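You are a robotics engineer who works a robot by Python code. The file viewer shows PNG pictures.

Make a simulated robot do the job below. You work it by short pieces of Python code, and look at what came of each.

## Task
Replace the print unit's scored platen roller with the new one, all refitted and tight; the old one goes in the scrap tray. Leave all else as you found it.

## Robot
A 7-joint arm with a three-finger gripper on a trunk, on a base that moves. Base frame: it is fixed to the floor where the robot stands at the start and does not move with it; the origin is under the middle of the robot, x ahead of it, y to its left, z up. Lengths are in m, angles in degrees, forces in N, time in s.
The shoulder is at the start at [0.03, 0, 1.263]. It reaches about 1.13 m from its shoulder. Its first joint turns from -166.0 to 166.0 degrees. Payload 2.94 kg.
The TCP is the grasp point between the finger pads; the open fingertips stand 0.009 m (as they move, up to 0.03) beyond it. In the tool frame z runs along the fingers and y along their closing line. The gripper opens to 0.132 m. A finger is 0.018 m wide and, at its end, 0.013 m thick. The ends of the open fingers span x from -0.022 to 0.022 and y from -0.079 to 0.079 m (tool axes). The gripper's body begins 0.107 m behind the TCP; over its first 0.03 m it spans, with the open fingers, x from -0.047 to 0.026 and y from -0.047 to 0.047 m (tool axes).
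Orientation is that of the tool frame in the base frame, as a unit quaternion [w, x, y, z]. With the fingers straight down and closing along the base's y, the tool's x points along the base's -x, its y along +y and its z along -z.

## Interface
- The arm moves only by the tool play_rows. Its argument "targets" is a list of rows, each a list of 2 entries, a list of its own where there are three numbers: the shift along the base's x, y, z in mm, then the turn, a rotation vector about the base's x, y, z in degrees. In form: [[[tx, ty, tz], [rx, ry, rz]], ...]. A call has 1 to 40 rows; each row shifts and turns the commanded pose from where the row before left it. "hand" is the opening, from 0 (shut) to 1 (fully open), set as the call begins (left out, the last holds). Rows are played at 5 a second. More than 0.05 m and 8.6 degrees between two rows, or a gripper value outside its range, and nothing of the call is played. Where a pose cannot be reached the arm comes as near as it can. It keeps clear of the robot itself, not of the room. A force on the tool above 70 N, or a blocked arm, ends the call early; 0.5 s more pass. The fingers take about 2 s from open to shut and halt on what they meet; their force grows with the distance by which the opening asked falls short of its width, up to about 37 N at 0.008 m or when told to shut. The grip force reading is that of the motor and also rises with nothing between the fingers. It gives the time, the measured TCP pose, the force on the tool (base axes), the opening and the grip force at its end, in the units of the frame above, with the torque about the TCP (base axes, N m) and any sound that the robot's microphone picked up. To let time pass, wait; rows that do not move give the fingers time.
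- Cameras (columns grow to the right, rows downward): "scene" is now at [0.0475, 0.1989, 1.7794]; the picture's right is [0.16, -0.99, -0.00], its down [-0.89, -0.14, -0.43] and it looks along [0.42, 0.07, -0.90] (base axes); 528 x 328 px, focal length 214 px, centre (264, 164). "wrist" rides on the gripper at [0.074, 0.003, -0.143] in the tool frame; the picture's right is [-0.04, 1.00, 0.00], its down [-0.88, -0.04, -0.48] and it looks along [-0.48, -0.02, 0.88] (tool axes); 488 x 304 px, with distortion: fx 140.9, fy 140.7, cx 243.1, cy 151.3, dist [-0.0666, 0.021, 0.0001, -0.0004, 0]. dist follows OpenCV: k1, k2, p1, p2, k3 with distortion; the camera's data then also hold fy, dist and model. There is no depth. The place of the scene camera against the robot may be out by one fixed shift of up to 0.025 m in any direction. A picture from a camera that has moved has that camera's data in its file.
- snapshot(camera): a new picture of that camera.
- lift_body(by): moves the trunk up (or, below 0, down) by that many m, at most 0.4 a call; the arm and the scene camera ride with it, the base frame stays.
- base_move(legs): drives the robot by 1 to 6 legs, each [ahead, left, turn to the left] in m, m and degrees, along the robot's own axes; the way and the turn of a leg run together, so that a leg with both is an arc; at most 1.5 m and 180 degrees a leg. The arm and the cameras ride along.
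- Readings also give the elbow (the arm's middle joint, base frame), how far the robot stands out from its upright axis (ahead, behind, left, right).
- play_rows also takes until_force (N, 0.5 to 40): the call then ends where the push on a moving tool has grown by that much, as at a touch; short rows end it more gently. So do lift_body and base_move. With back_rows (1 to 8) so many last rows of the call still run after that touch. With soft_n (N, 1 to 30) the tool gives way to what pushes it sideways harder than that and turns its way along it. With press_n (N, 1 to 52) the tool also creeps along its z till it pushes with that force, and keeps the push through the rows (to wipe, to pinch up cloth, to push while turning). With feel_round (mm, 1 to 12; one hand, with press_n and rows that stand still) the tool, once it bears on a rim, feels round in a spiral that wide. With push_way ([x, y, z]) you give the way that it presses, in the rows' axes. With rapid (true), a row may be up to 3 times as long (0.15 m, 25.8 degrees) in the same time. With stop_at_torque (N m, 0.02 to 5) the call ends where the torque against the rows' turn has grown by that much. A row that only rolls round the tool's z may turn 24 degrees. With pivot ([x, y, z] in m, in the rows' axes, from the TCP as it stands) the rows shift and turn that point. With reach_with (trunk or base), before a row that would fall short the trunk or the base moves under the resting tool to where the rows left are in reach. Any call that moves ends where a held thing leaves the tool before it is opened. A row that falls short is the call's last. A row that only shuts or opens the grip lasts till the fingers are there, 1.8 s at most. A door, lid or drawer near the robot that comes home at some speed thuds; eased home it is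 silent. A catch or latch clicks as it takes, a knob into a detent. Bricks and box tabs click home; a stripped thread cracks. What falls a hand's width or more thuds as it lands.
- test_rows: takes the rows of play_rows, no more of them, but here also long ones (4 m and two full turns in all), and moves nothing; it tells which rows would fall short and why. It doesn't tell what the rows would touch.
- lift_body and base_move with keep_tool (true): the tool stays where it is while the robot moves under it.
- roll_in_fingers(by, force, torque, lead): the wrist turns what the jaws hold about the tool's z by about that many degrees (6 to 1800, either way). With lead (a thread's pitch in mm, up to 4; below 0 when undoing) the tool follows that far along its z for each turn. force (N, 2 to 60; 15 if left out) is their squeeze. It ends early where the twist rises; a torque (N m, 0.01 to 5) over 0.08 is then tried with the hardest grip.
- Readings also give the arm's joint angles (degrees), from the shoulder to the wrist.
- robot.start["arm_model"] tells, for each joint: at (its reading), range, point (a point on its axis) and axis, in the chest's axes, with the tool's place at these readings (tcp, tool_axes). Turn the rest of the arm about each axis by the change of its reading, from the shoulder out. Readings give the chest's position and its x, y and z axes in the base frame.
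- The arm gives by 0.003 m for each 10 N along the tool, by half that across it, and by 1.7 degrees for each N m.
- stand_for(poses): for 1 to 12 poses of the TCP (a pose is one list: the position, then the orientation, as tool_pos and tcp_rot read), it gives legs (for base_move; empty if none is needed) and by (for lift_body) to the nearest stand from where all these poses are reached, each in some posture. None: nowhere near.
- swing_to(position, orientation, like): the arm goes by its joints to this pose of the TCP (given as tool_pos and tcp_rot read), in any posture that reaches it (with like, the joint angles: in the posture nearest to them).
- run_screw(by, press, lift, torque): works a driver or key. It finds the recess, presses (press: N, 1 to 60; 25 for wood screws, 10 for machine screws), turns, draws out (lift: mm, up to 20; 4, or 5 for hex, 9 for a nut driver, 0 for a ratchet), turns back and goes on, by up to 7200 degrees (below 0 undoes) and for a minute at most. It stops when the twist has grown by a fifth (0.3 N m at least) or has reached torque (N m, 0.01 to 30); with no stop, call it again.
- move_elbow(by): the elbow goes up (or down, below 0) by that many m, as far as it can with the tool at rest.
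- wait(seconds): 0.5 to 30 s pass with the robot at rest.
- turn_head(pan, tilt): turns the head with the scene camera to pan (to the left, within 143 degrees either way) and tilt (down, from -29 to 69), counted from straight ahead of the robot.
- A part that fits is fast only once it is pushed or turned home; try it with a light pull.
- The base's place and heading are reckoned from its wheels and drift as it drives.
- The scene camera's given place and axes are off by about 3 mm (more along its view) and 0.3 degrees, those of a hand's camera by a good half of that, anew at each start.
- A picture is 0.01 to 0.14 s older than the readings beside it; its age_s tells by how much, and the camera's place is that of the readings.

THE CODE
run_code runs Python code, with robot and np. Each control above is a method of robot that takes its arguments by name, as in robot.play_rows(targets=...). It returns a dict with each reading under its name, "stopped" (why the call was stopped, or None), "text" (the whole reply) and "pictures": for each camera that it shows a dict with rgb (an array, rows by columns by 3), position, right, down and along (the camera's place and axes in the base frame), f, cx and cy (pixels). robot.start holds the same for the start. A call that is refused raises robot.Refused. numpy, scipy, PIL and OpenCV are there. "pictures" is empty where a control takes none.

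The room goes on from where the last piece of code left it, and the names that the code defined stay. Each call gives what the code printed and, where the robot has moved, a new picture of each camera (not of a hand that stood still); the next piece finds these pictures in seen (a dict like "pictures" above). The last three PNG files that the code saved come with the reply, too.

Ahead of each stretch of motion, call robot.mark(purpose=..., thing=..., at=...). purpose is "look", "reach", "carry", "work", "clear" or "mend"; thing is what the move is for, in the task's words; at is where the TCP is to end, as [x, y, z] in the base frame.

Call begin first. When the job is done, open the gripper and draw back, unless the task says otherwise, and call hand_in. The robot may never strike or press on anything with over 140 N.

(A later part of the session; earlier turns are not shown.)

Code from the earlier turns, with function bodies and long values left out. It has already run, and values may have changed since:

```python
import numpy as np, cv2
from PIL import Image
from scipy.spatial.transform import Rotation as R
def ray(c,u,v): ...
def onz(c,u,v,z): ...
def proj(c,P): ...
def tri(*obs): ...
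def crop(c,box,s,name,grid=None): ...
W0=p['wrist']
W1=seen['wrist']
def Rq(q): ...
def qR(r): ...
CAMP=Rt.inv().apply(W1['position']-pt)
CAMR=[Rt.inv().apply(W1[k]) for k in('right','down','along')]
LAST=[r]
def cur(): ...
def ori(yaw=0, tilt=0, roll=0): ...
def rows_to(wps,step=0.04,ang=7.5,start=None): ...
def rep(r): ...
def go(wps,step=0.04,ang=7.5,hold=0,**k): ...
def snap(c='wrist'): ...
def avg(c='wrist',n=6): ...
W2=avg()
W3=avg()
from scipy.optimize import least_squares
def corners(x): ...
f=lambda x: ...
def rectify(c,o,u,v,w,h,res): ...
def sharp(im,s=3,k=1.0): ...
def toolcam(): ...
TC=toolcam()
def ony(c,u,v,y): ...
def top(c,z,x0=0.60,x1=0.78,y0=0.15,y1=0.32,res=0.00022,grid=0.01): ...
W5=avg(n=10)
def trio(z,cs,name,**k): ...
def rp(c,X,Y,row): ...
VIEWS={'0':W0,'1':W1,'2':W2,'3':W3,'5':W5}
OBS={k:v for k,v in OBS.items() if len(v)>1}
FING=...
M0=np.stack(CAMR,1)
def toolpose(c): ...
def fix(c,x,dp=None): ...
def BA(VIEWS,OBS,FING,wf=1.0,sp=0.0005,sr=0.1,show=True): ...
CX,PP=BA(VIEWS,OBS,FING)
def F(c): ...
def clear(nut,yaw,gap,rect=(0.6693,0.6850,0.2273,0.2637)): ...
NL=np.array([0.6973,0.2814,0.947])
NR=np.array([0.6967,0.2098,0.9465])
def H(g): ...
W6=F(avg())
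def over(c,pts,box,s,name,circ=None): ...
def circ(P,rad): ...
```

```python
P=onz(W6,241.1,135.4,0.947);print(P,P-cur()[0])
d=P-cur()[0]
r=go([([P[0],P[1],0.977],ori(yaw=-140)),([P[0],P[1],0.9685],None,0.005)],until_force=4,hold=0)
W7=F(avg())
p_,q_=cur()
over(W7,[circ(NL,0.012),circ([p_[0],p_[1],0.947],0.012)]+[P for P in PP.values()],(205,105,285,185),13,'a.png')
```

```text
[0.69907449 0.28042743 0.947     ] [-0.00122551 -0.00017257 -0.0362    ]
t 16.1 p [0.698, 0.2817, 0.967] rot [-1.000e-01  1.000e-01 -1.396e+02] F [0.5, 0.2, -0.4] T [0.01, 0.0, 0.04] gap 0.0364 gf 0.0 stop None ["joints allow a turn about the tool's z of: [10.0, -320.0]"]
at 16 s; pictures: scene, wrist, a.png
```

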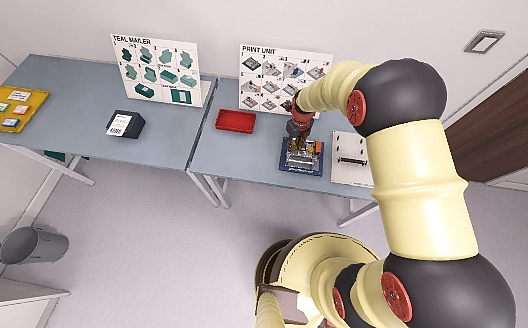

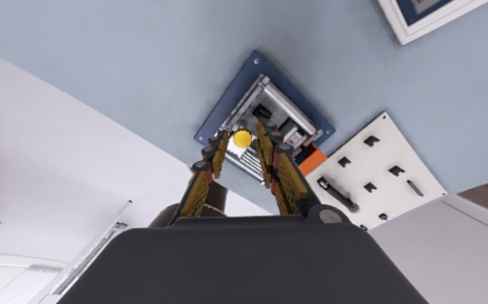

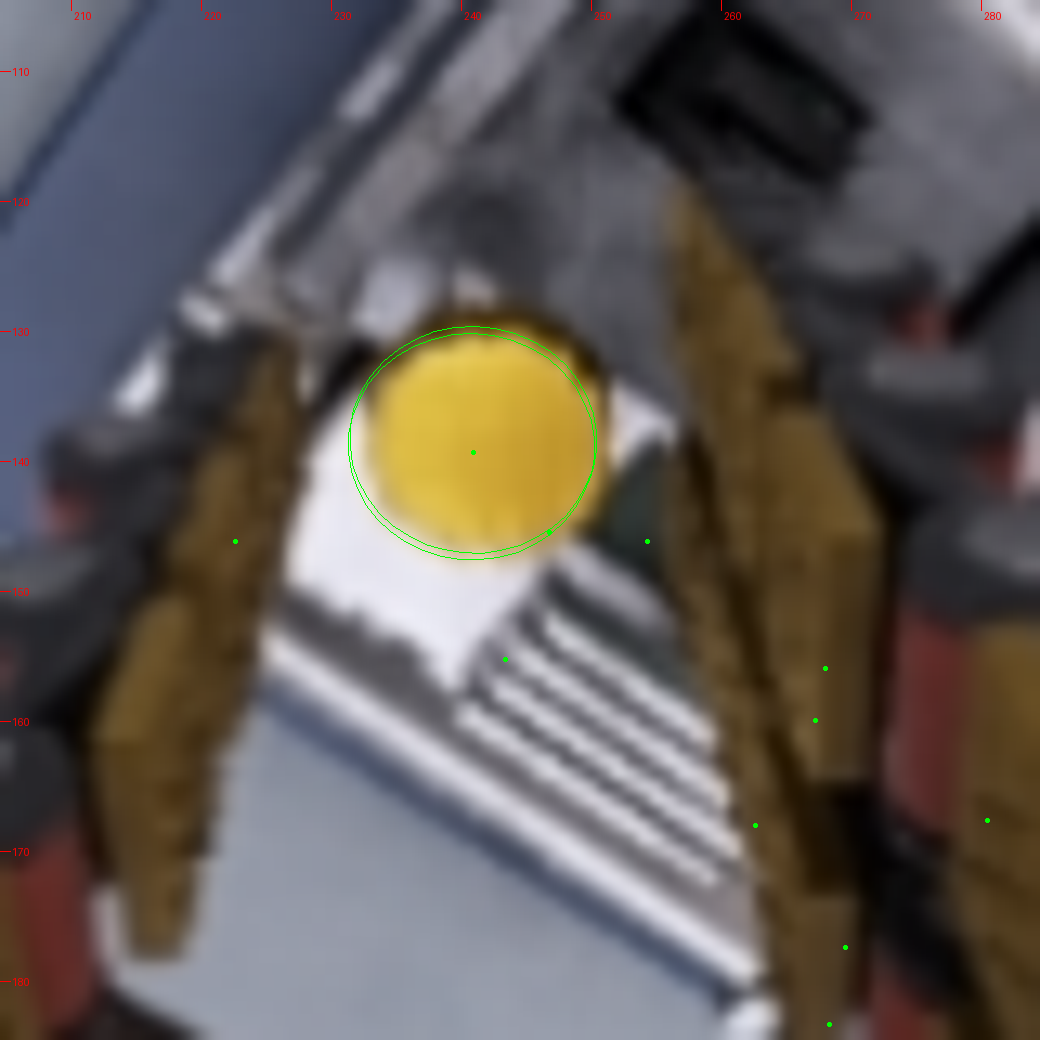

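```python
Z=[[0,0,0],[0,0,0]]
def rel(rows,**k): return rep(robot.play_rows(targets=rows,**k))
ty=ori(yaw=-140).apply([0,1,0])
r=rel([[[ty[0]*1.1,ty[1]*1.1,1.0],[0,0,0]],Z,Z,Z,Z],hand=H(0.017))
r=rel([Z,Z,Z])
W8=F(avg())
crop(W8,(205,105,285,185),13,'a.png',10)
```

```text
t 17.6 p [0.6987, 0.2818, 0.9691] rot [-3.000e-01  1.000e-01 -1.398e+02] F [-2.2, 3.8, 0.9] T [0.02, -0.05, -0.01] gap 0.024 gf 24.8 stop None ['mean force: [-1.77, 3.2, 0.11]', "joints allow a turn about the tool's z of: [10.0, -320.0]"]
t 18.3 p [0.6987, 0.2818, 0.9691] rot [-3.000e-01  1.000e-01 -1.398e+02] F [-1.8, 5.7, -0.4] T [-0.02, -0.01, 0.0] gap 0.024 gf 25.1 stop None ['mean force: [-2.27, 5.02, -0.15]', "joints allow a turn about the tool's z of: [10.0, -320.0]"]
at 18 s; pictures: scene, wrist, a.png
```

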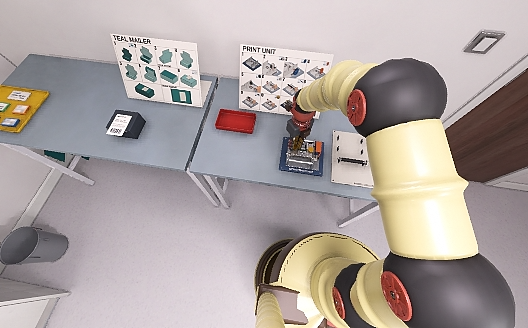

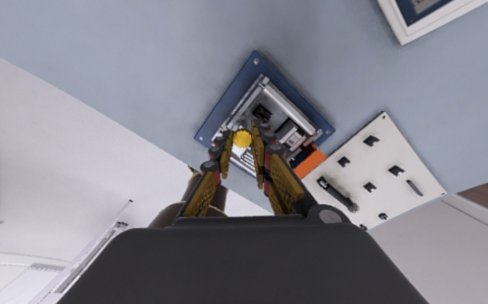

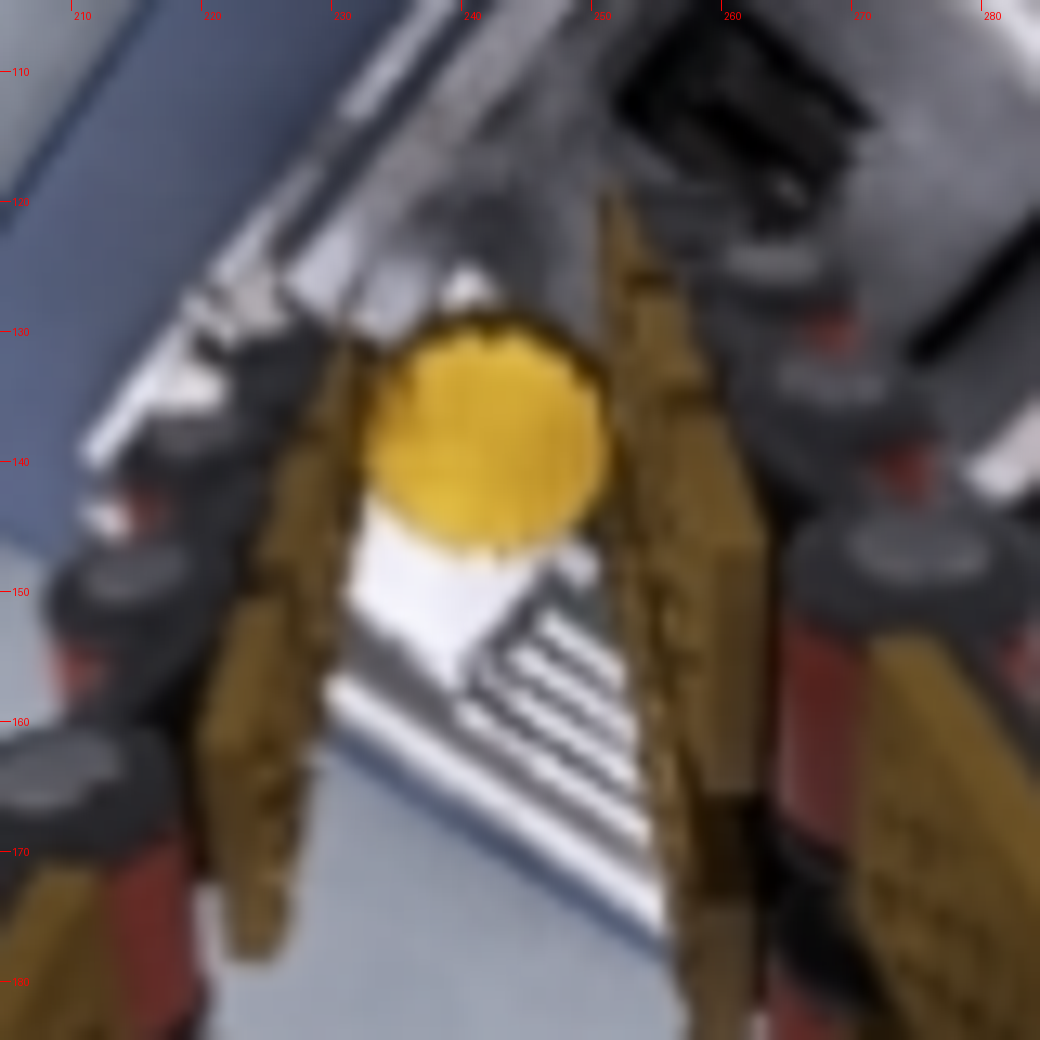

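```python
robot.mark(purpose="work",thing="left thumb nut (undo)",at=[0.698,0.282,0.969])
r=rel([[[-0.35,0.7,0],[0,0,1.5]]])
for a in (1.5,2,3,6):
    r=rel([[[0,0,0],[0,0,a]]])
```

```text
t 18.8 p [0.6987, 0.2819, 0.9691] rot [  -0.3    0.3 -138.5] F [-1.8, 2.5, -0.2] T [-0.01, -0.05, -0.05] gap 0.024 gf 25.1 stop None ["joints allow a turn about the tool's z of: [10.0, -320.0]"]
t 19.2 p [0.6987, 0.282, 0.9691] rot [  -0.3    0.4 -137.2] F [-0.3, 0.5, -0.3] T [0.04, -0.03, -0.06] gap 0.024 gf 25.1 stop None ["joints allow a turn about the tool's z of: [10.0, -320.0]"]
t 19.6 p [0.6987, 0.282, 0.9691] rot [-1.000e-01  1.000e-01 -1.351e+02] F [-1.9, 1.4, 0.3] T [0.0, -0.03, -0.11] gap 0.024 gf 25.7 stop None ["joints allow a turn about the tool's z of: [20.0, -320.0]"]
t 20.2 p [0.6985, 0.2821, 0.9691] rot [ 0.000e+00  1.000e-01 -1.317e+02] F [-0.8, 1.5, -0.5] T [0.05, 0.06, -0.02] gap 0.024 gf 25.3 stop None ["joints allow a turn about the tool's z of: [20.0, -320.0]"]
t 20.7 p [0.6984, 0.2822, 0.9691] rot [-1.000e-01  3.000e-01 -1.258e+02] F [-2.4, 4.8, -0.1] T [0.06, -0.06, -0.06] gap 0.024 gf 25.2 stop None ["joints allow a turn about the tool's z of: [30.0, -310.0]"]
at 21 s; pictures: scene, wrist
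```

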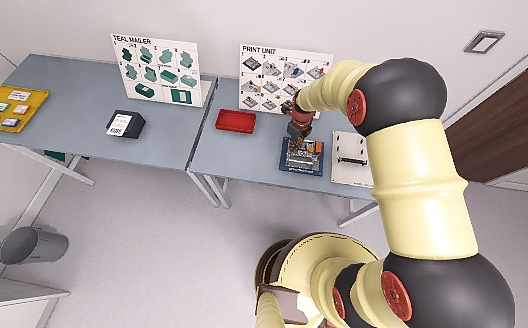

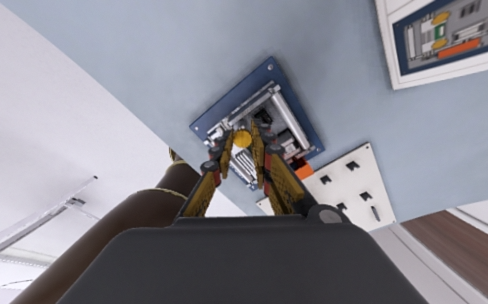

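```python
import re
def meanF(r):
    m=re.search(r'mean force: \[(.*?)\]',r['text']);return np.array([float(x) for x in m.group(1).split(',')]) if m else np.array(r['ft_force'])
def raw(rows,**k):
    r=robot.play_rows(targets=rows,**k);LAST.append(r);return r
def yaw_of(r): 
    y=Rq(r['tcp_rot']).apply([0,1,0]);return np.degrees(np.arctan2(-y[0],y[1]))
def roll(a):
    n=int(np.ceil(abs(a)/23.5));return [[[0,0,0],[0,0,a/n]] for _ in range(n)]
def extras(r): return [l for l in r['text'].split('\n') if not l.startswith(('clock','tool_pos','tcp_rot','ft_','finger_gap','grasp_force','joint','elbow','trunk','robot x','stands out','chest','head pan','mean force'))]
def brief(tag,r): print(tag,'t',r['clock'],r['tool_pos'],'yaw %.1f'%yaw_of(r),'F',meanF(r),'T',r['ft_torque'],'gap',r['finger_gap'],'gf',r['grasp_force'],r['stopped'],extras(r))
PULL=1.2
r=raw(roll(46)+[[[0,0,PULL],[0,0,0]],Z,Z]);brief('s1',r)
NUTPICS=[F(avg(n=4))]
def undo_stroke(a=60,rise=0.13,adj=(0,0),a2=None):
    r=raw([Z,[[adj[0],adj[1],-PULL+rise],[0,0,0]]]+roll(-a),hand=H(0.031))
    if r['stopped']: brief('back',r);return r
    r=raw([Z]+roll(a if a2 is None else a2)+[[[0,0,PULL],[0,0,0]],Z,Z],hand=H(0.0205));brief('undo',r)
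    return r
```

```text
s1 t 21.7 [0.6967, 0.282, 0.9688] yaw -79.6 F [-5.01  6.49  0.13] T [0.18, -0.03, 0.01] gap 0.024 gf 25.2 None []
at 22 s; pictures: scene, wrist
```

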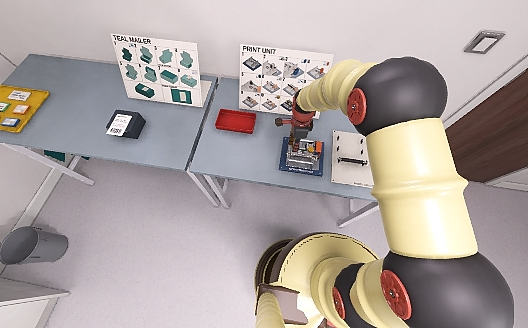

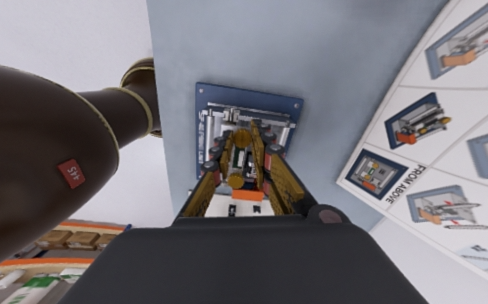

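```python
for r_ in LAST[-11:]: print(r_['tool_pos'],r_['joint angles'],r_['chest position'],r_['trunk travel left (down, up)'],r_['ft_force'])
r=rep(robot.wait(seconds=1))
W9=F(avg())
p_,q_=cur()
over(W9,[circ(NL,0.012),circ([p_[0],p_[1],0.947],0.012)]+[P for P in PP.values()],(205,105,285,195),13,'a.png')
```

```text
[0.6899, 0.28, 0.9949] [-17.1, 5.6, 54.8, 80.4, 0.0, 39.2, 107.3] [0.1549, 0.1252, 1.2618] [-0.327, 0.213] [-0.3, -0.3, -0.2]
[0.7003, 0.2806, 0.9832] [-16.9, 7.9, 54.3, 79.3, -0.2, 38.1, 157.3] [0.1561, 0.1244, 1.2626] [-0.327, 0.213] [0.6, 0.3, -0.6]
[0.698, 0.2817, 0.967] [-16.7, 9.0, 55.0, 79.1, 0.5, 36.6, 156.0] [0.156, 0.1243, 1.2626] [-0.327, 0.213] [0.5, 0.2, -0.4]
[0.6987, 0.2818, 0.9691] [-16.6, 9.1, 54.9, 78.9, 0.6, 36.9, 155.8] [0.1554, 0.1259, 1.2628] [-0.327, 0.213] [-2.2, 3.8, 0.9]
[0.6987, 0.2818, 0.9691] [-16.6, 9.1, 54.9, 78.9, 0.6, 36.9, 155.9] [0.1554, 0.126, 1.2628] [-0.327, 0.213] [-1.8, 5.7, -0.4]
[0.6987, 0.2819, 0.9691] [-16.7, 9.2, 54.8, 78.9, 0.5, 37.0, 154.8] [0.1551, 0.1248, 1.2619] [-0.327, 0.213] [-1.8, 2.5, -0.2]
[0.6987, 0.282, 0.9691] [-16.7, 9.2, 54.8, 78.9, 0.4, 37.1, 153.5] [0.1551, 0.1246, 1.2619] [-0.327, 0.213] [-0.3, 0.5, -0.3]
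[0.6987, 0.282, 0.9691] [-16.7, 9.3, 54.7, 78.9, 0.4, 37.1, 151.7] [0.1551, 0.1246, 1.2619] [-0.327, 0.213] [-1.9, 1.4, 0.3]
[0.6985, 0.2821, 0.9691] [-16.8, 9.2, 54.8, 79.0, 0.4, 36.9, 148.3] [0.1551, 0.1245, 1.2619] [-0.327, 0.213] [-0.8, 1.5, -0.5]
[0.6984, 0.2822, 0.9691] [-16.7, 9.2, 54.7, 79.1, 0.5, 36.9, 142.2] [0.1549, 0.1252, 1.2619] [-0.327, 0.213] [-2.4, 4.8, -0.1]
[0.6967, 0.282, 0.9688] [-16.6, 9.5, 54.2, 79.5, 0.7, 36.9, 95.8] [0.1557, 0.1259, 1.2624] [-0.327, 0.213] [-5.5, 6.8, 0.8]
t 22.7 p [0.6967, 0.282, 0.9688] rot [ -0.2   0.5 -79.6] F [-6.0, 7.1, -0.1] T [0.13, -0.01, 0.0] gap 0.024 gf 25.0 stop None ['mean force: [-5.03, 6.97, 0.16]']
at 23 s; pictures: scene, wrist, a.png
```

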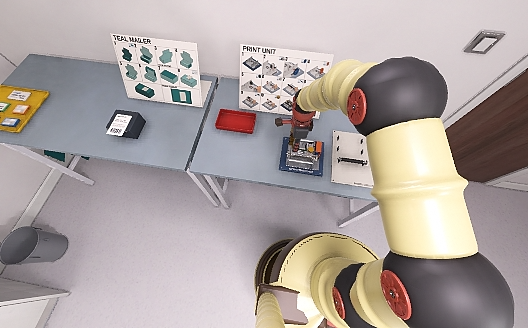

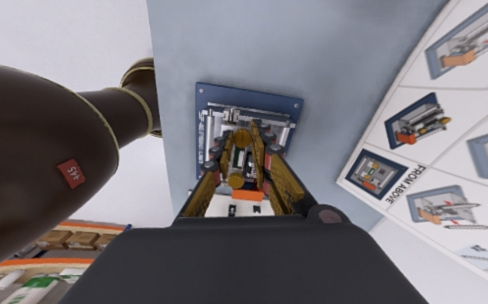

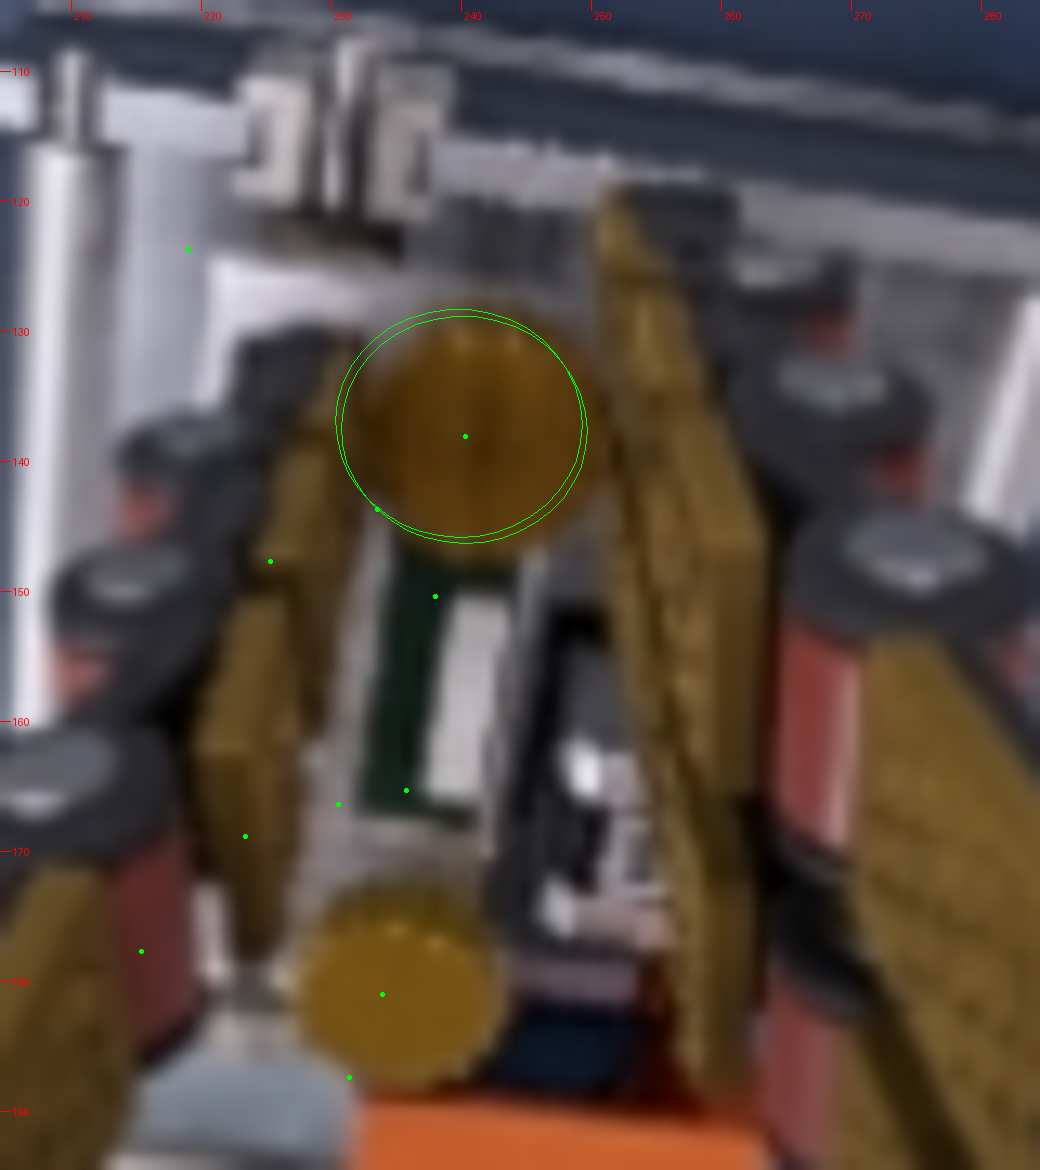

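```python
r=raw([[[-0.7,1.0,1.2],[0,0,0]],Z,Z,Z]);brief('pull',r)
```

```text
pull t 23.6 [0.6967, 0.282, 0.9688] yaw -79.7 F [-3.71  5.25 -2.41] T [0.17, -0.05, 0.01] gap 0.024 gf 24.9 None []
at 24 s; pictures: scene, wrist
```

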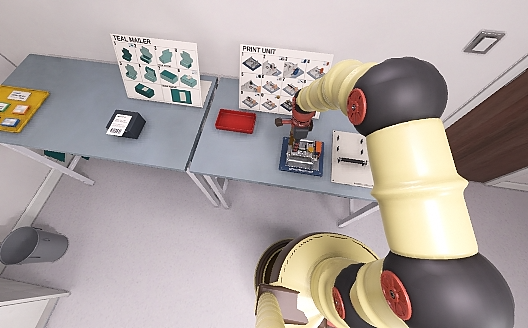

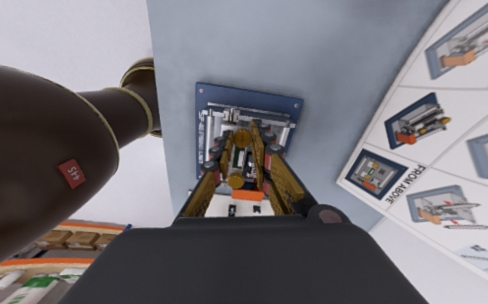

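```python
r=raw([[[-0.4,0.6,-1.6],[0,0,0]],Z],hand=H(0.031));brief('open',r)
Wa=F(avg())
r=raw(roll(-60));brief('back',r)
Wb=F(avg())
def axis_over(c,zn,name,box=(220,115,265,160),s=16,rad=0.012):
    o=c['tp']+c['tR'].apply([0,0,1])*(c['tp'][2]-zn)
    over(c,[circ(o,rad),o],box,s,name);return np.array(Image.open(name))
Image.fromarray(np.hstack([axis_over(Wa,0.947,'a.png'),axis_over(Wb,0.947,'a.png')])).save('a.png')
```

```text
open t 25.3 [0.6988, 0.2817, 0.9698] yaw -79.7 F [ 0.  -0.1 -0.4] T [-0.01, 0.0, 0.0] gap 0.0307 gf 0.0 None []
back t 26.4 [0.6969, 0.2833, 0.9699] yaw -139.8 F [-0.4  0.4 -0.1] T [0.02, 0.03, 0.01] gap 0.0307 gf 0.1 None []
at 26 s; pictures: scene, wrist, a.png
```

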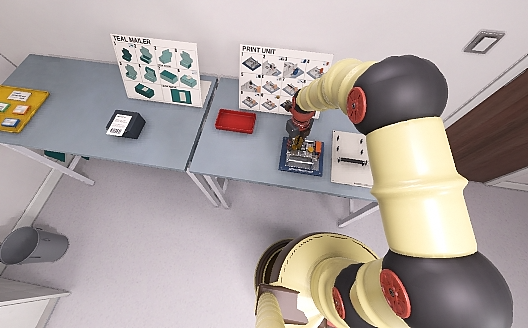

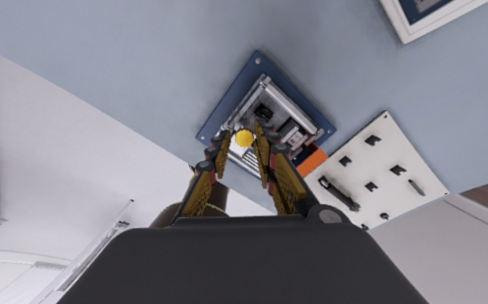

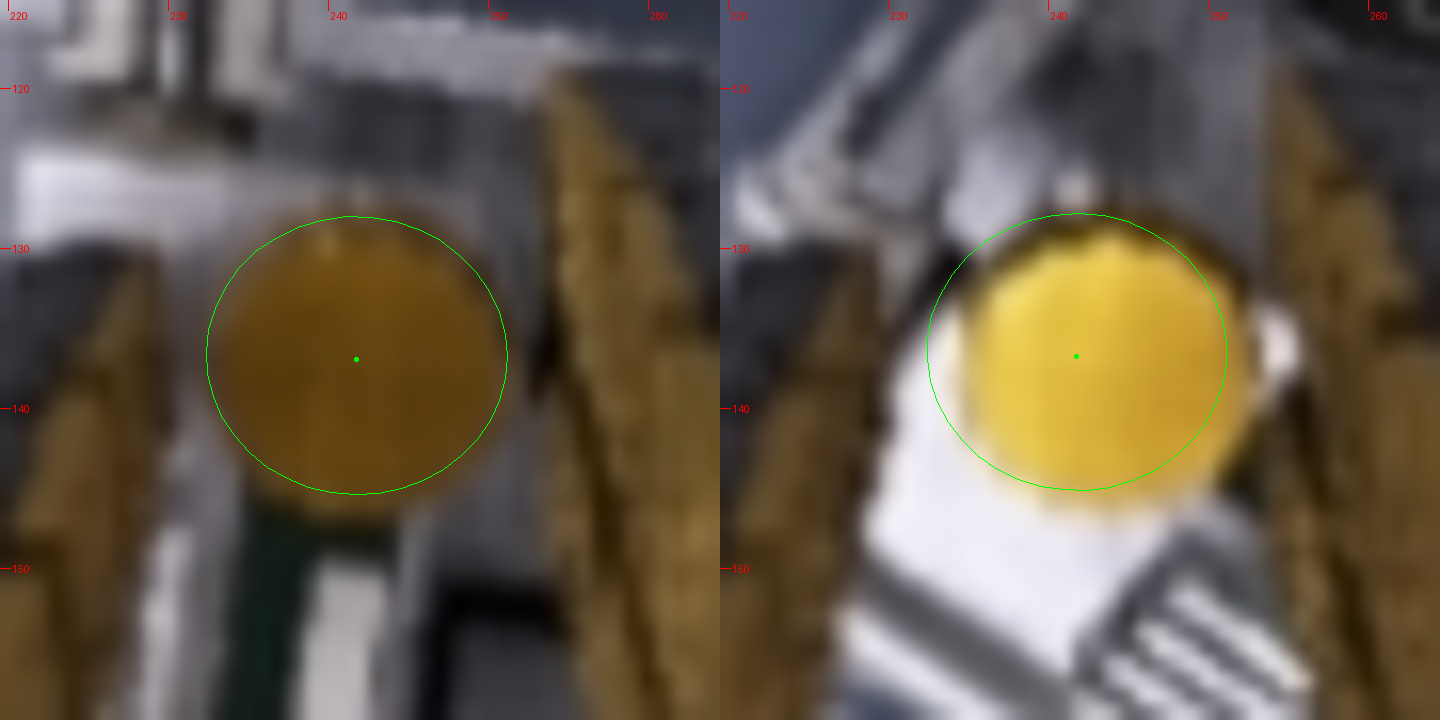

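```python
PULL=2.0
def grip_turn_pull(a,adj=(0,0,0),g=0.0195):
    rows=([[list(adj),[0,0,0]]] if any(adj) else [])+[Z]+roll(a)+[[[0,0,PULL],[0,0,0]],Z,Z,Z]
    r=raw(rows,hand=H(g));brief('undo',r);return r
def open_back(a,dz,adj=(0,0)):
    r=raw([Z,[[adj[0],adj[1],dz],[0,0,0]]]+roll(a),hand=H(0.031))
    if r['stopped'] or np.linalg.norm(r['ft_force'])>2: brief('back!',r)
    return r
r=grip_turn_pull(60,adj=(0.6,-0.7,0))
n_strokes=2
for i in range(4):
    f=meanF(r)
    if f[2]>-1.3 or r['stopped']: break
    open_back(-60,-PULL+0.13,adj=tuple(np.clip(f[:2]*0.1,-0.6,0.6)))
    r=grip_turn_pull(60);n_strokes+=1
print(n_strokes)
Wc=F(avg());axis_over(Wc,0.947,'a.png',box=(205,105,285,195),s=12);None
```

```text
undo t 28.8 [0.6987, 0.2816, 0.9703] yaw -79.8 F [-2.16  1.18 -2.58] T [0.03, -0.02, -0.02] gap 0.0235 gf 13.9 None []
undo t 34.0 [0.6979, 0.281, 0.9714] yaw -79.6 F [-1.37  0.45 -3.2 ] T [0.06, -0.08, -0.01] gap 0.0242 gf 17.4 None []
undo t 38.5 [0.6978, 0.2807, 0.9703] yaw -79.7 F [-0.75  1.18 -2.51] T [0.03, -0.07, 0.0] gap 0.0241 gf 15.0 None []
undo t 42.5 [0.697, 0.2805, 0.9703] yaw -79.3 F [ 0.72 -3.61 -4.6 ] T [-0.07, -0.06, -0.03] gap 0.0237 gf 12.7 None []
undo t 47.3 [0.6982, 0.2809, 0.9714] yaw -79.5 F [-0.61  0.09 -5.76] T [0.04, -0.03, 0.02] gap 0.0234 gf 14.0 None []
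6
at 47 s; pictures: scene, wrist, a.png
```

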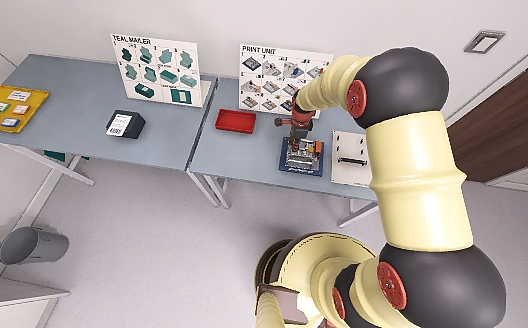

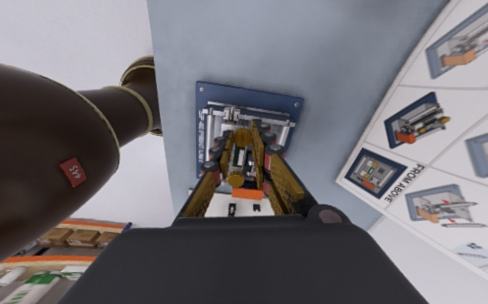

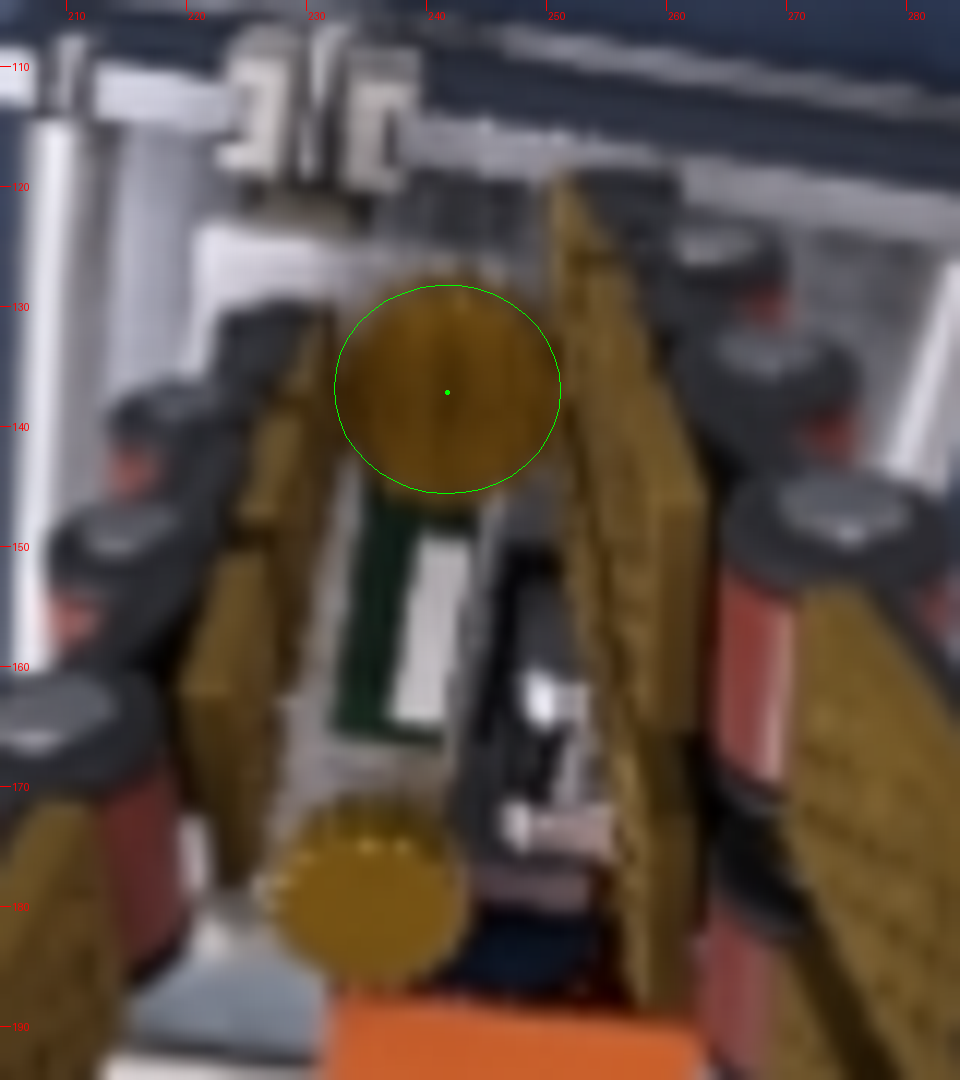

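```python
def undo_loop(r,n,rise=0.1):
    k=0
    for i in range(n):
        f=meanF(r)
        if f[2]>-1.3 or r['stopped']: break
        open_back(-60,-PULL+rise,adj=tuple(np.clip(f[:2]*0.1,-0.6,0.6)))
        r=grip_turn_pull(60);k+=1
    return r,k
r,k=undo_loop(r,12,rise=0.08);n_strokes+=k
print(n_strokes)
Wd=F(avg());axis_over(Wd,0.949,'a.png',box=(205,105,285,195),s=12);None
```

```text
undo t 52.0 [0.6966, 0.2819, 0.9706] yaw -79.9 F [-2.74  0.85 -1.29] T [-0.01, -0.03, -0.02] gap 0.0238 gf 14.0 None []
7
at 52 s; pictures: scene, wrist, a.png
```

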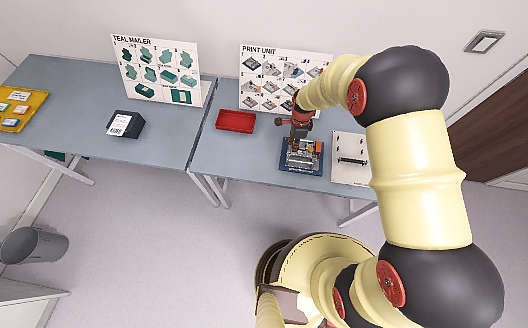

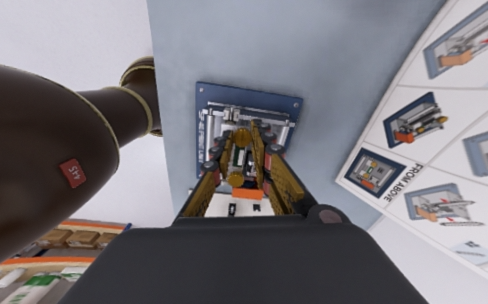

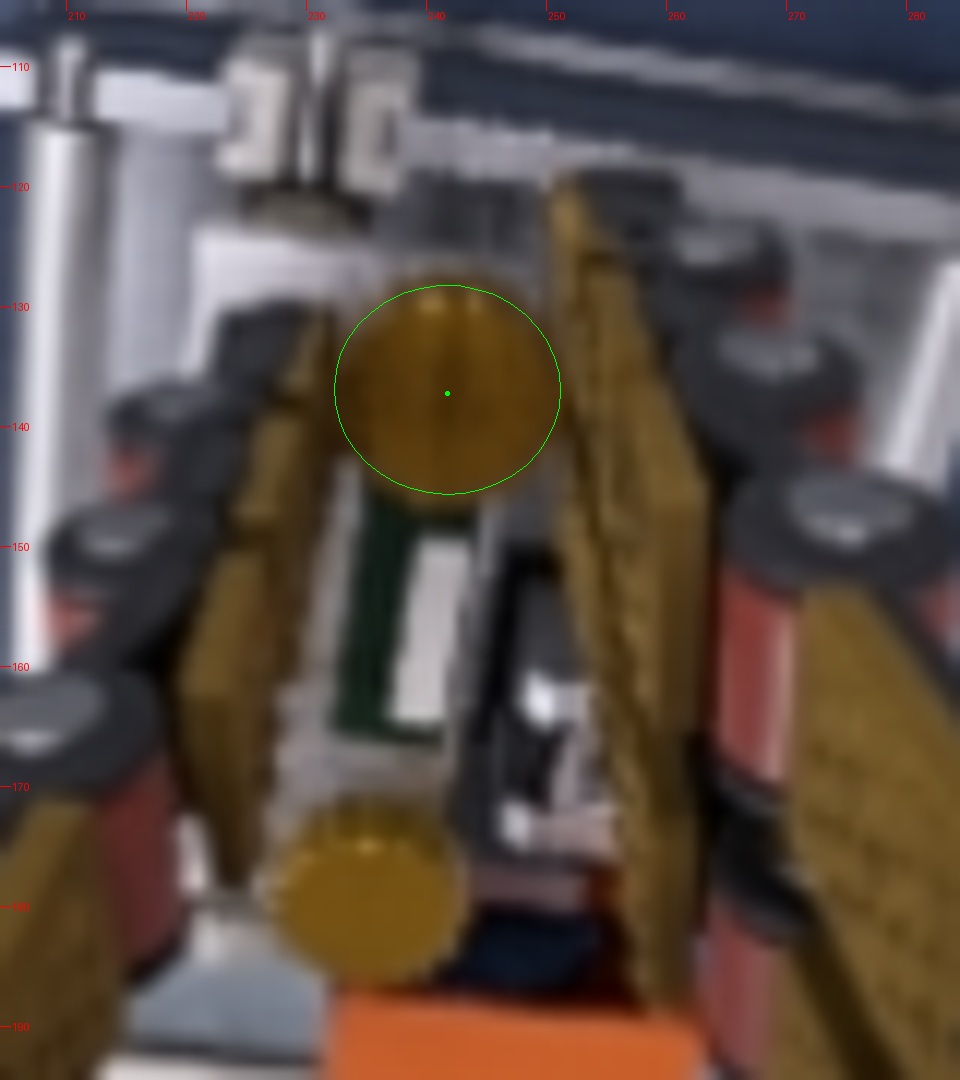

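```python
def undo_loop(r,n,rise=0.1,a=60):
    k=0
    while True:
        f=meanF(r);up=PULL
        if r['stopped']: return r,k,'stopped'
        if f[2]>-1.6:
            r=raw([[[0,0,2.0],[0,0,0]],Z,Z,Z]);brief(' more',r);up+=2.0;f=meanF(r)
            if f[2]>-1.8: return r,k,'free'
        if k>=n:
            if up>PULL: r=raw([[[0,0,PULL-up],[0,0,0]]])
            return r,k,'held'
        open_back(-a,-up+rise,adj=tuple(np.clip(f[:2]*0.1,-0.6,0.6)))
        r=grip_turn_pull(a);k+=1
r,k,st=undo_loop(r,11,rise=0.08);n_strokes+=k
print(n_strokes,st)
Wd=F(avg());axis_over(Wd,0.949,'a.png',box=(205,105,285,195),s=12);None
```

```text
more t 52.9 [0.6966, 0.2818, 0.9706] yaw -79.8 F [-2.58  0.9  -6.98] T [0.0, 0.01, 0.02] gap 0.0238 gf 14.0 None []
undo t 57.6 [0.6975, 0.28, 0.9708] yaw -79.6 F [-1.63 -3.91  0.21] T [-0.09, -0.04, -0.02] gap 0.0234 gf 13.0 None []
 more t 58.5 [0.6974, 0.28, 0.9708] yaw -79.6 F [ 0.51 -3.2  -4.72] T [-0.1, -0.04, -0.02] gap 0.0234 gf 12.7 None []
undo t 63.0 [0.6978, 0.2809, 0.9732] yaw -79.6 F [-0.45 -1.48 -2.36] T [-0.03, -0.02, 0.02] gap 0.0238 gf 14.0 None []
undo t 67.3 [0.6972, 0.2809, 0.971] yaw -79.6 F [-0.91  0.22 -5.04] T [0.02, -0.05, 0.0] gap 0.0236 gf 14.2 None []
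undo t 71.8 [0.6961, 0.2807, 0.9725] yaw -79.4 F [ 0.87 -3.36 -1.72] T [-0.13, -0.08, -0.02] gap 0.0233 gf 13.7 None []
undo t 76.5 [0.6977, 0.2801, 0.9721] yaw -79.6 F [-1.16  0.1  -2.75] T [0.01, -0.01, -0.01] gap 0.0233 gf 13.8 None []
undo t 81.0 [0.6967, 0.2802, 0.9718] yaw -79.5 F [ 1.49  1.11 -5.39] T [0.07, -0.04, 0.03] gap 0.0234 gf 13.9 None []
undo t 85.7 [0.6963, 0.2819, 0.9722] yaw -79.8 F [ 0.39  1.58 -2.66] T [0.06, -0.02, 0.02] gap 0.0236 gf 14.3 None []
undo t 89.8 [0.6967, 0.2817, 0.9717] yaw -79.9 F [-0.29  1.06 -2.83] T [0.01, 0.0, 0.05] gap 0.024 gf 14.5 None []
undo t 94.1 [0.6973, 0.2808, 0.9715] yaw -79.8 F [-1.15  0.29 -5.53] T [0.0, 0.01, 0.06] gap 0.0233 gf 13.3 None []
undo t 98.8 [0.6973, 0.2808, 0.9722] yaw -79.6 F [-0.86  0.2  -2.73] T [0.04, -0.06, -0.04] gap 0.0237 gf 13.7 None []
undo t 103.0 [0.6971, 0.2805, 0.9726] yaw -79.8 F [ 0.45 -2.95 -2.21] T [-0.01, -0.06, -0.02] gap 0.0232 gf 13.8 None []
18 held
at 103 s; pictures: scene, wrist, a.png
```

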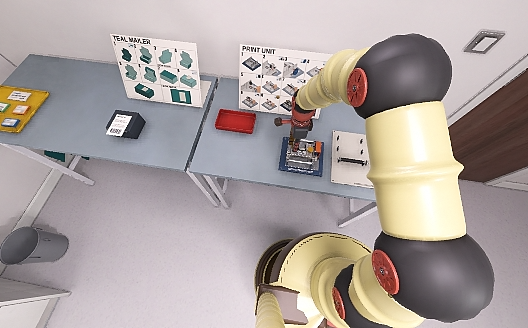

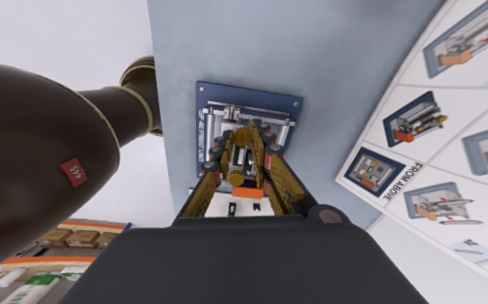

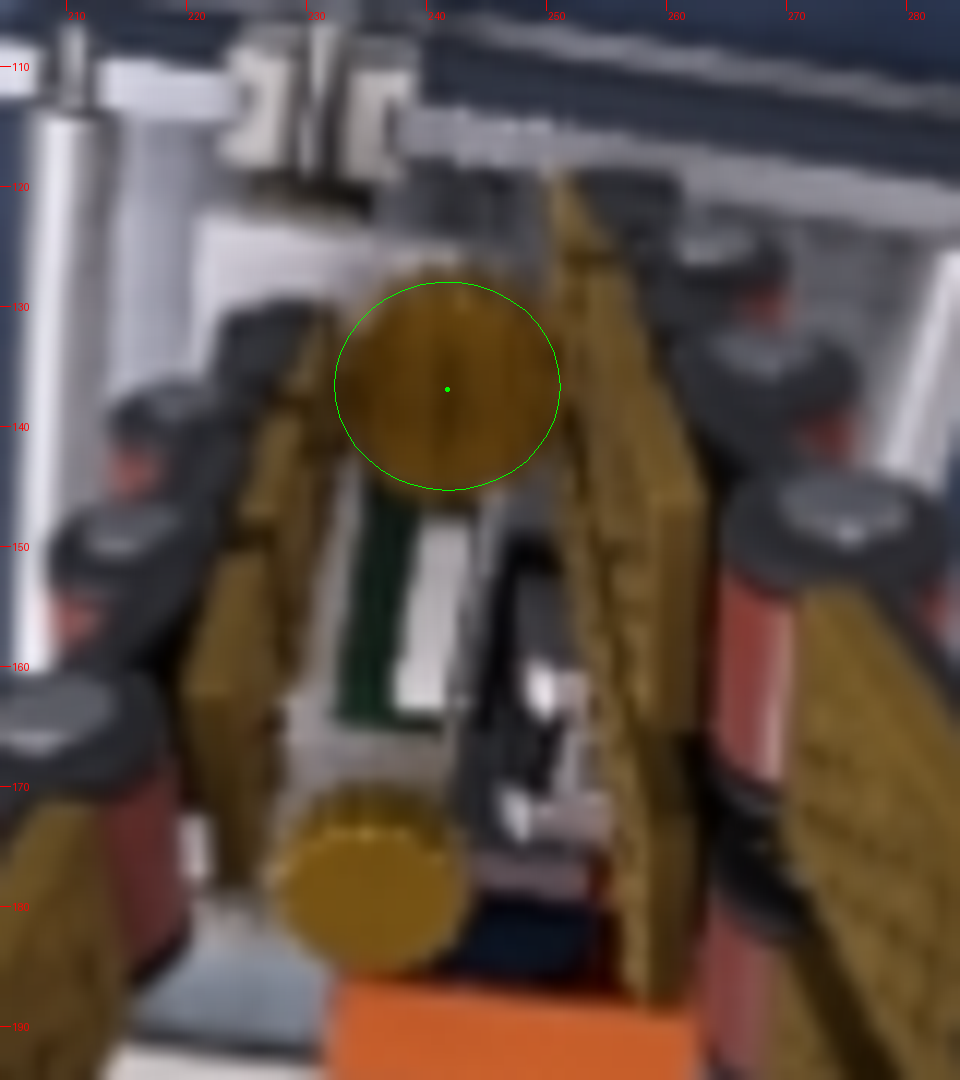

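```python
print(r['joint angles'],r['elbow'])
r,k,st=undo_loop(r,12,rise=0.1);n_strokes+=k
print(n_strokes,st,r['joint angles'],r['elbow'])
Wd=F(avg());axis_over(Wd,0.951,'a.png',box=(205,105,285,195),s=12);None
```

```text
[-17.0, 15.6, 41.7, 89.0, -0.3, 33.7, 97.0] [0.4389, 0.2024, 1.564]
undo t 107.4 [0.6973, 0.2808, 0.9726] yaw -79.8 F [-0.16  1.16 -2.66] T [0.04, -0.06, 0.01] gap 0.0235 gf 13.7 None []
undo t 112.0 [0.6978, 0.2804, 0.9723] yaw -79.8 F [ 1.38 -3.28 -4.12] T [-0.1, -0.09, 0.02] gap 0.0231 gf 13.9 None []
undo t 116.6 [0.6967, 0.2802, 0.9718] yaw -79.6 F [-0.75  0.36 -2.58] T [0.01, 0.01, 0.0] gap 0.0237 gf 14.1 None []
undo t 121.0 [0.6973, 0.2813, 0.9721] yaw -79.8 F [-0.23  0.79 -2.66] T [0.04, -0.01, -0.02] gap 0.0237 gf 14.4 None []
undo t 125.3 [0.6963, 0.28, 0.9717] yaw -79.7 F [ 3.38  0.62 -4.43] T [0.05, -0.03, 0.0] gap 0.0238 gf 14.0 None []
undo t 130.2 [0.6964, 0.2812, 0.9736] yaw -79.8 F [ 0.07  0.04 -4.52] T [0.05, -0.03, 0.03] gap 0.0237 gf 14.4 None []
undo t 134.9 [0.6968, 0.2811, 0.9734] yaw -79.9 F [-0.64  0.93 -0.76] T [0.02, 0.04, 0.01] gap 0.0235 gf 14.3 None []
 more t 135.8 [0.6978, 0.2807, 0.9773] yaw -79.9 F [-0.39  0.24  0.03] T [-0.01, -0.01, 0.04] gap 0.0235 gf 14.3 None []
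25 free [-16.9, 16.6, 39.5, 90.1, -0.1, 34.1, 97.0] [0.4396, 0.1998, 1.5677]
at 136 s; pictures: scene, wrist, a.png
```

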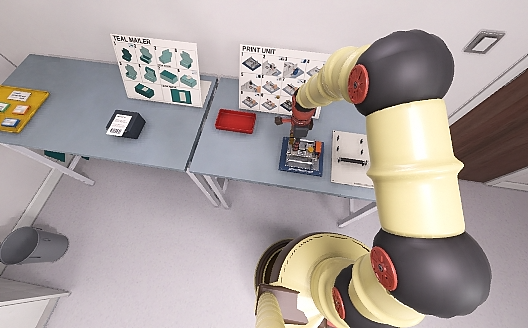

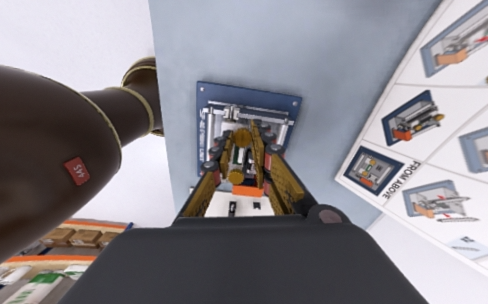

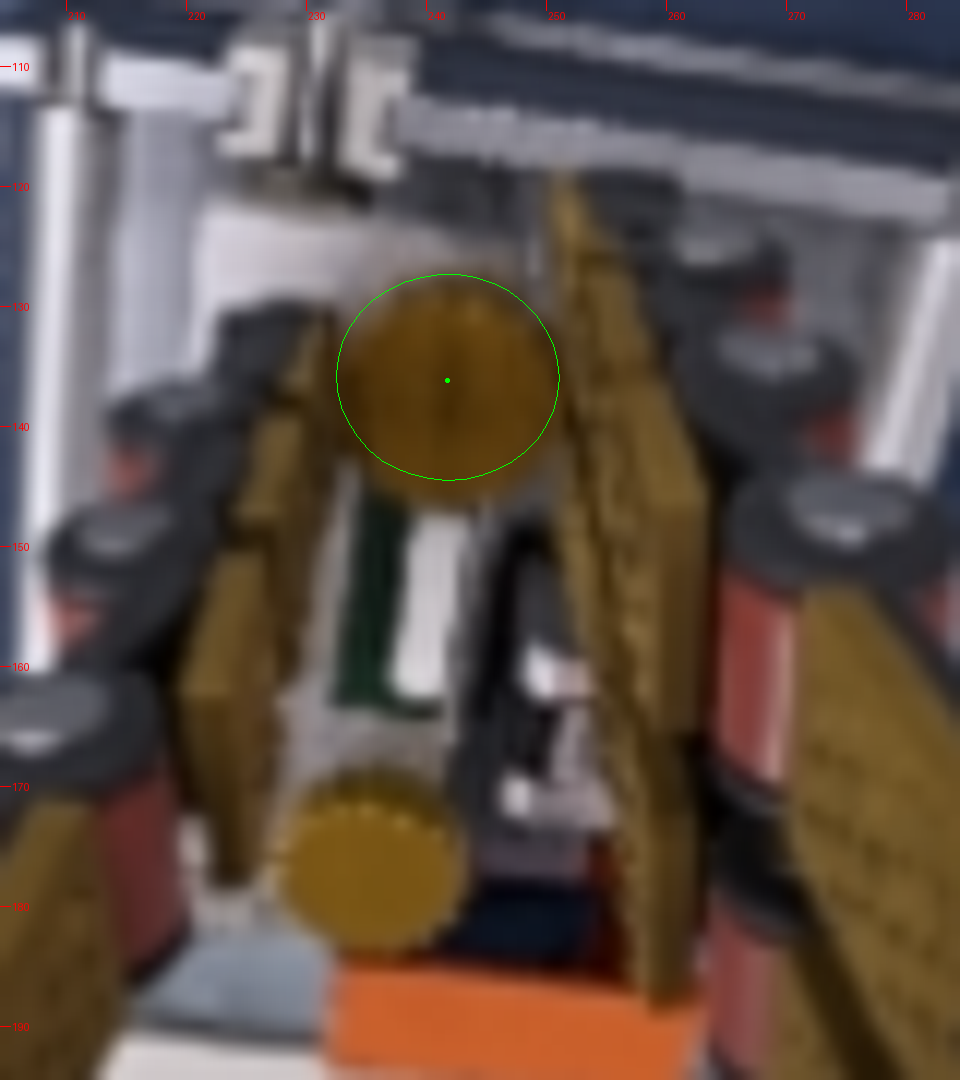

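```python
WL_free=Wd
robot.mark(purpose="carry",thing="left thumb nut",at=[0.637,0.035,0.905])
r=go([([0.6975,0.2807,0.992],None,0.008),([0.69,0.25,1.005],None,0.03),([0.645,0.10,1.0],None),([0.637,0.035,0.96],None,0.03),([0.637,0.035,0.925],None,0.02)],hold=1)
W10=F(avg())
crop(W10,(150,20,350,220),6,'a.png',10)
```

```text
t 139.7 p [0.6364, 0.0345, 0.9238] rot [ -0.5   0.2 -79.9] F [0.9, -0.1, -1.1] T [-0.01, 0.0, 0.0] gap 0.0235 gf 14.2 stop None ["joints allow a turn about the tool's z of: [100.0, -240.0]"]
at 140 s; pictures: scene, wrist, a.png
```

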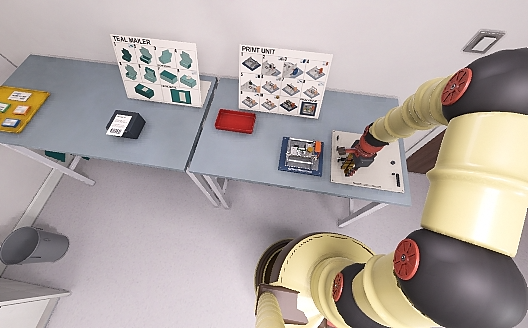

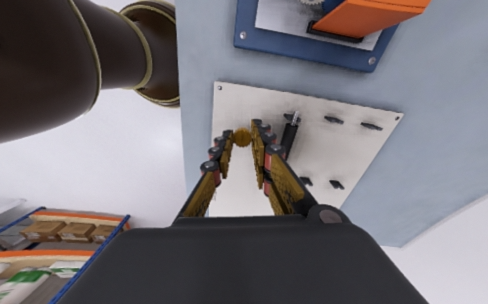

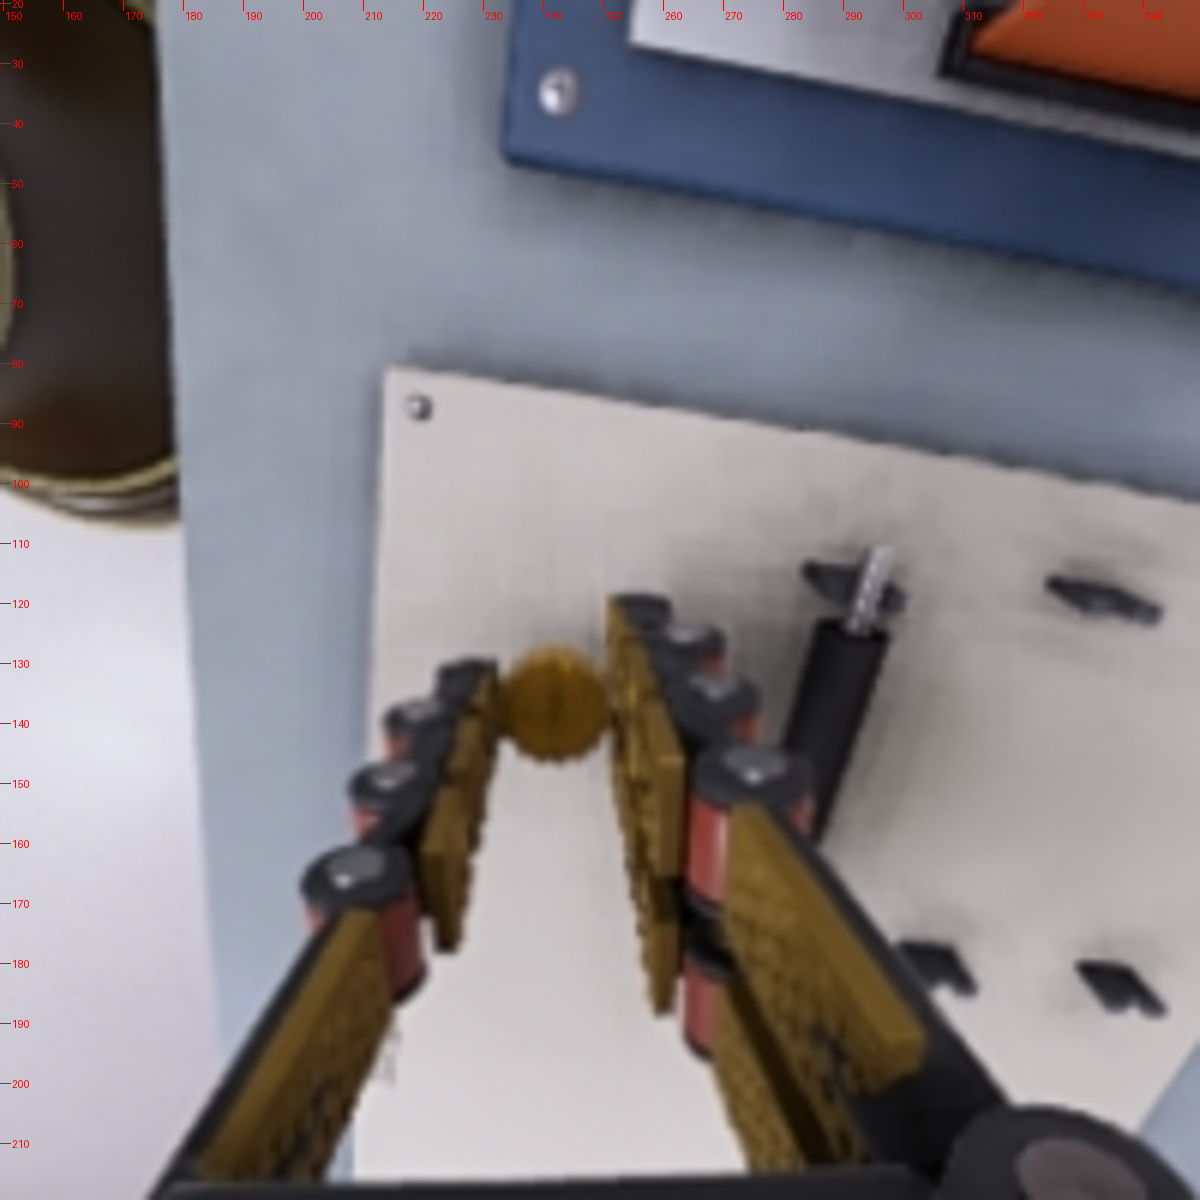

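```python
print(tri((W10,219,87.3),(F(W2),296.5,30.3),(F(W5),211.2,191)))
r=rel([[[0,0,-5],[0,0,0]]]*2+[[[0,0,-1.5],[0,0,0]]]*14,until_force=2.5)
W11=F(avg())
crop(W11,(205,105,285,185),12,'a.png',10)
```

```text
(array([0.6002, 0.0882, 0.8675]), [0.0017, 0.0013, 0.0005])
t 142.5 p [0.637, 0.035, 0.9043] rot [ -0.5   0.2 -79.9] F [-0.3, 0.2, 0.2] T [0.01, -0.02, -0.02] gap 0.0235 gf 13.9 stop stopped in row 11: the force on the tool changed by as much as was asked; the commanded pose now lies on the row's line, as far along as the tool got ["joints allow a turn about the tool's z of: [100.0, -240.0]", "stopped in row 11: the force on the tool changed by as much as was asked; the commanded pose now lies on the row's line, as far along as the tool got"]
at 142 s; pictures: scene, wrist, a.png
```

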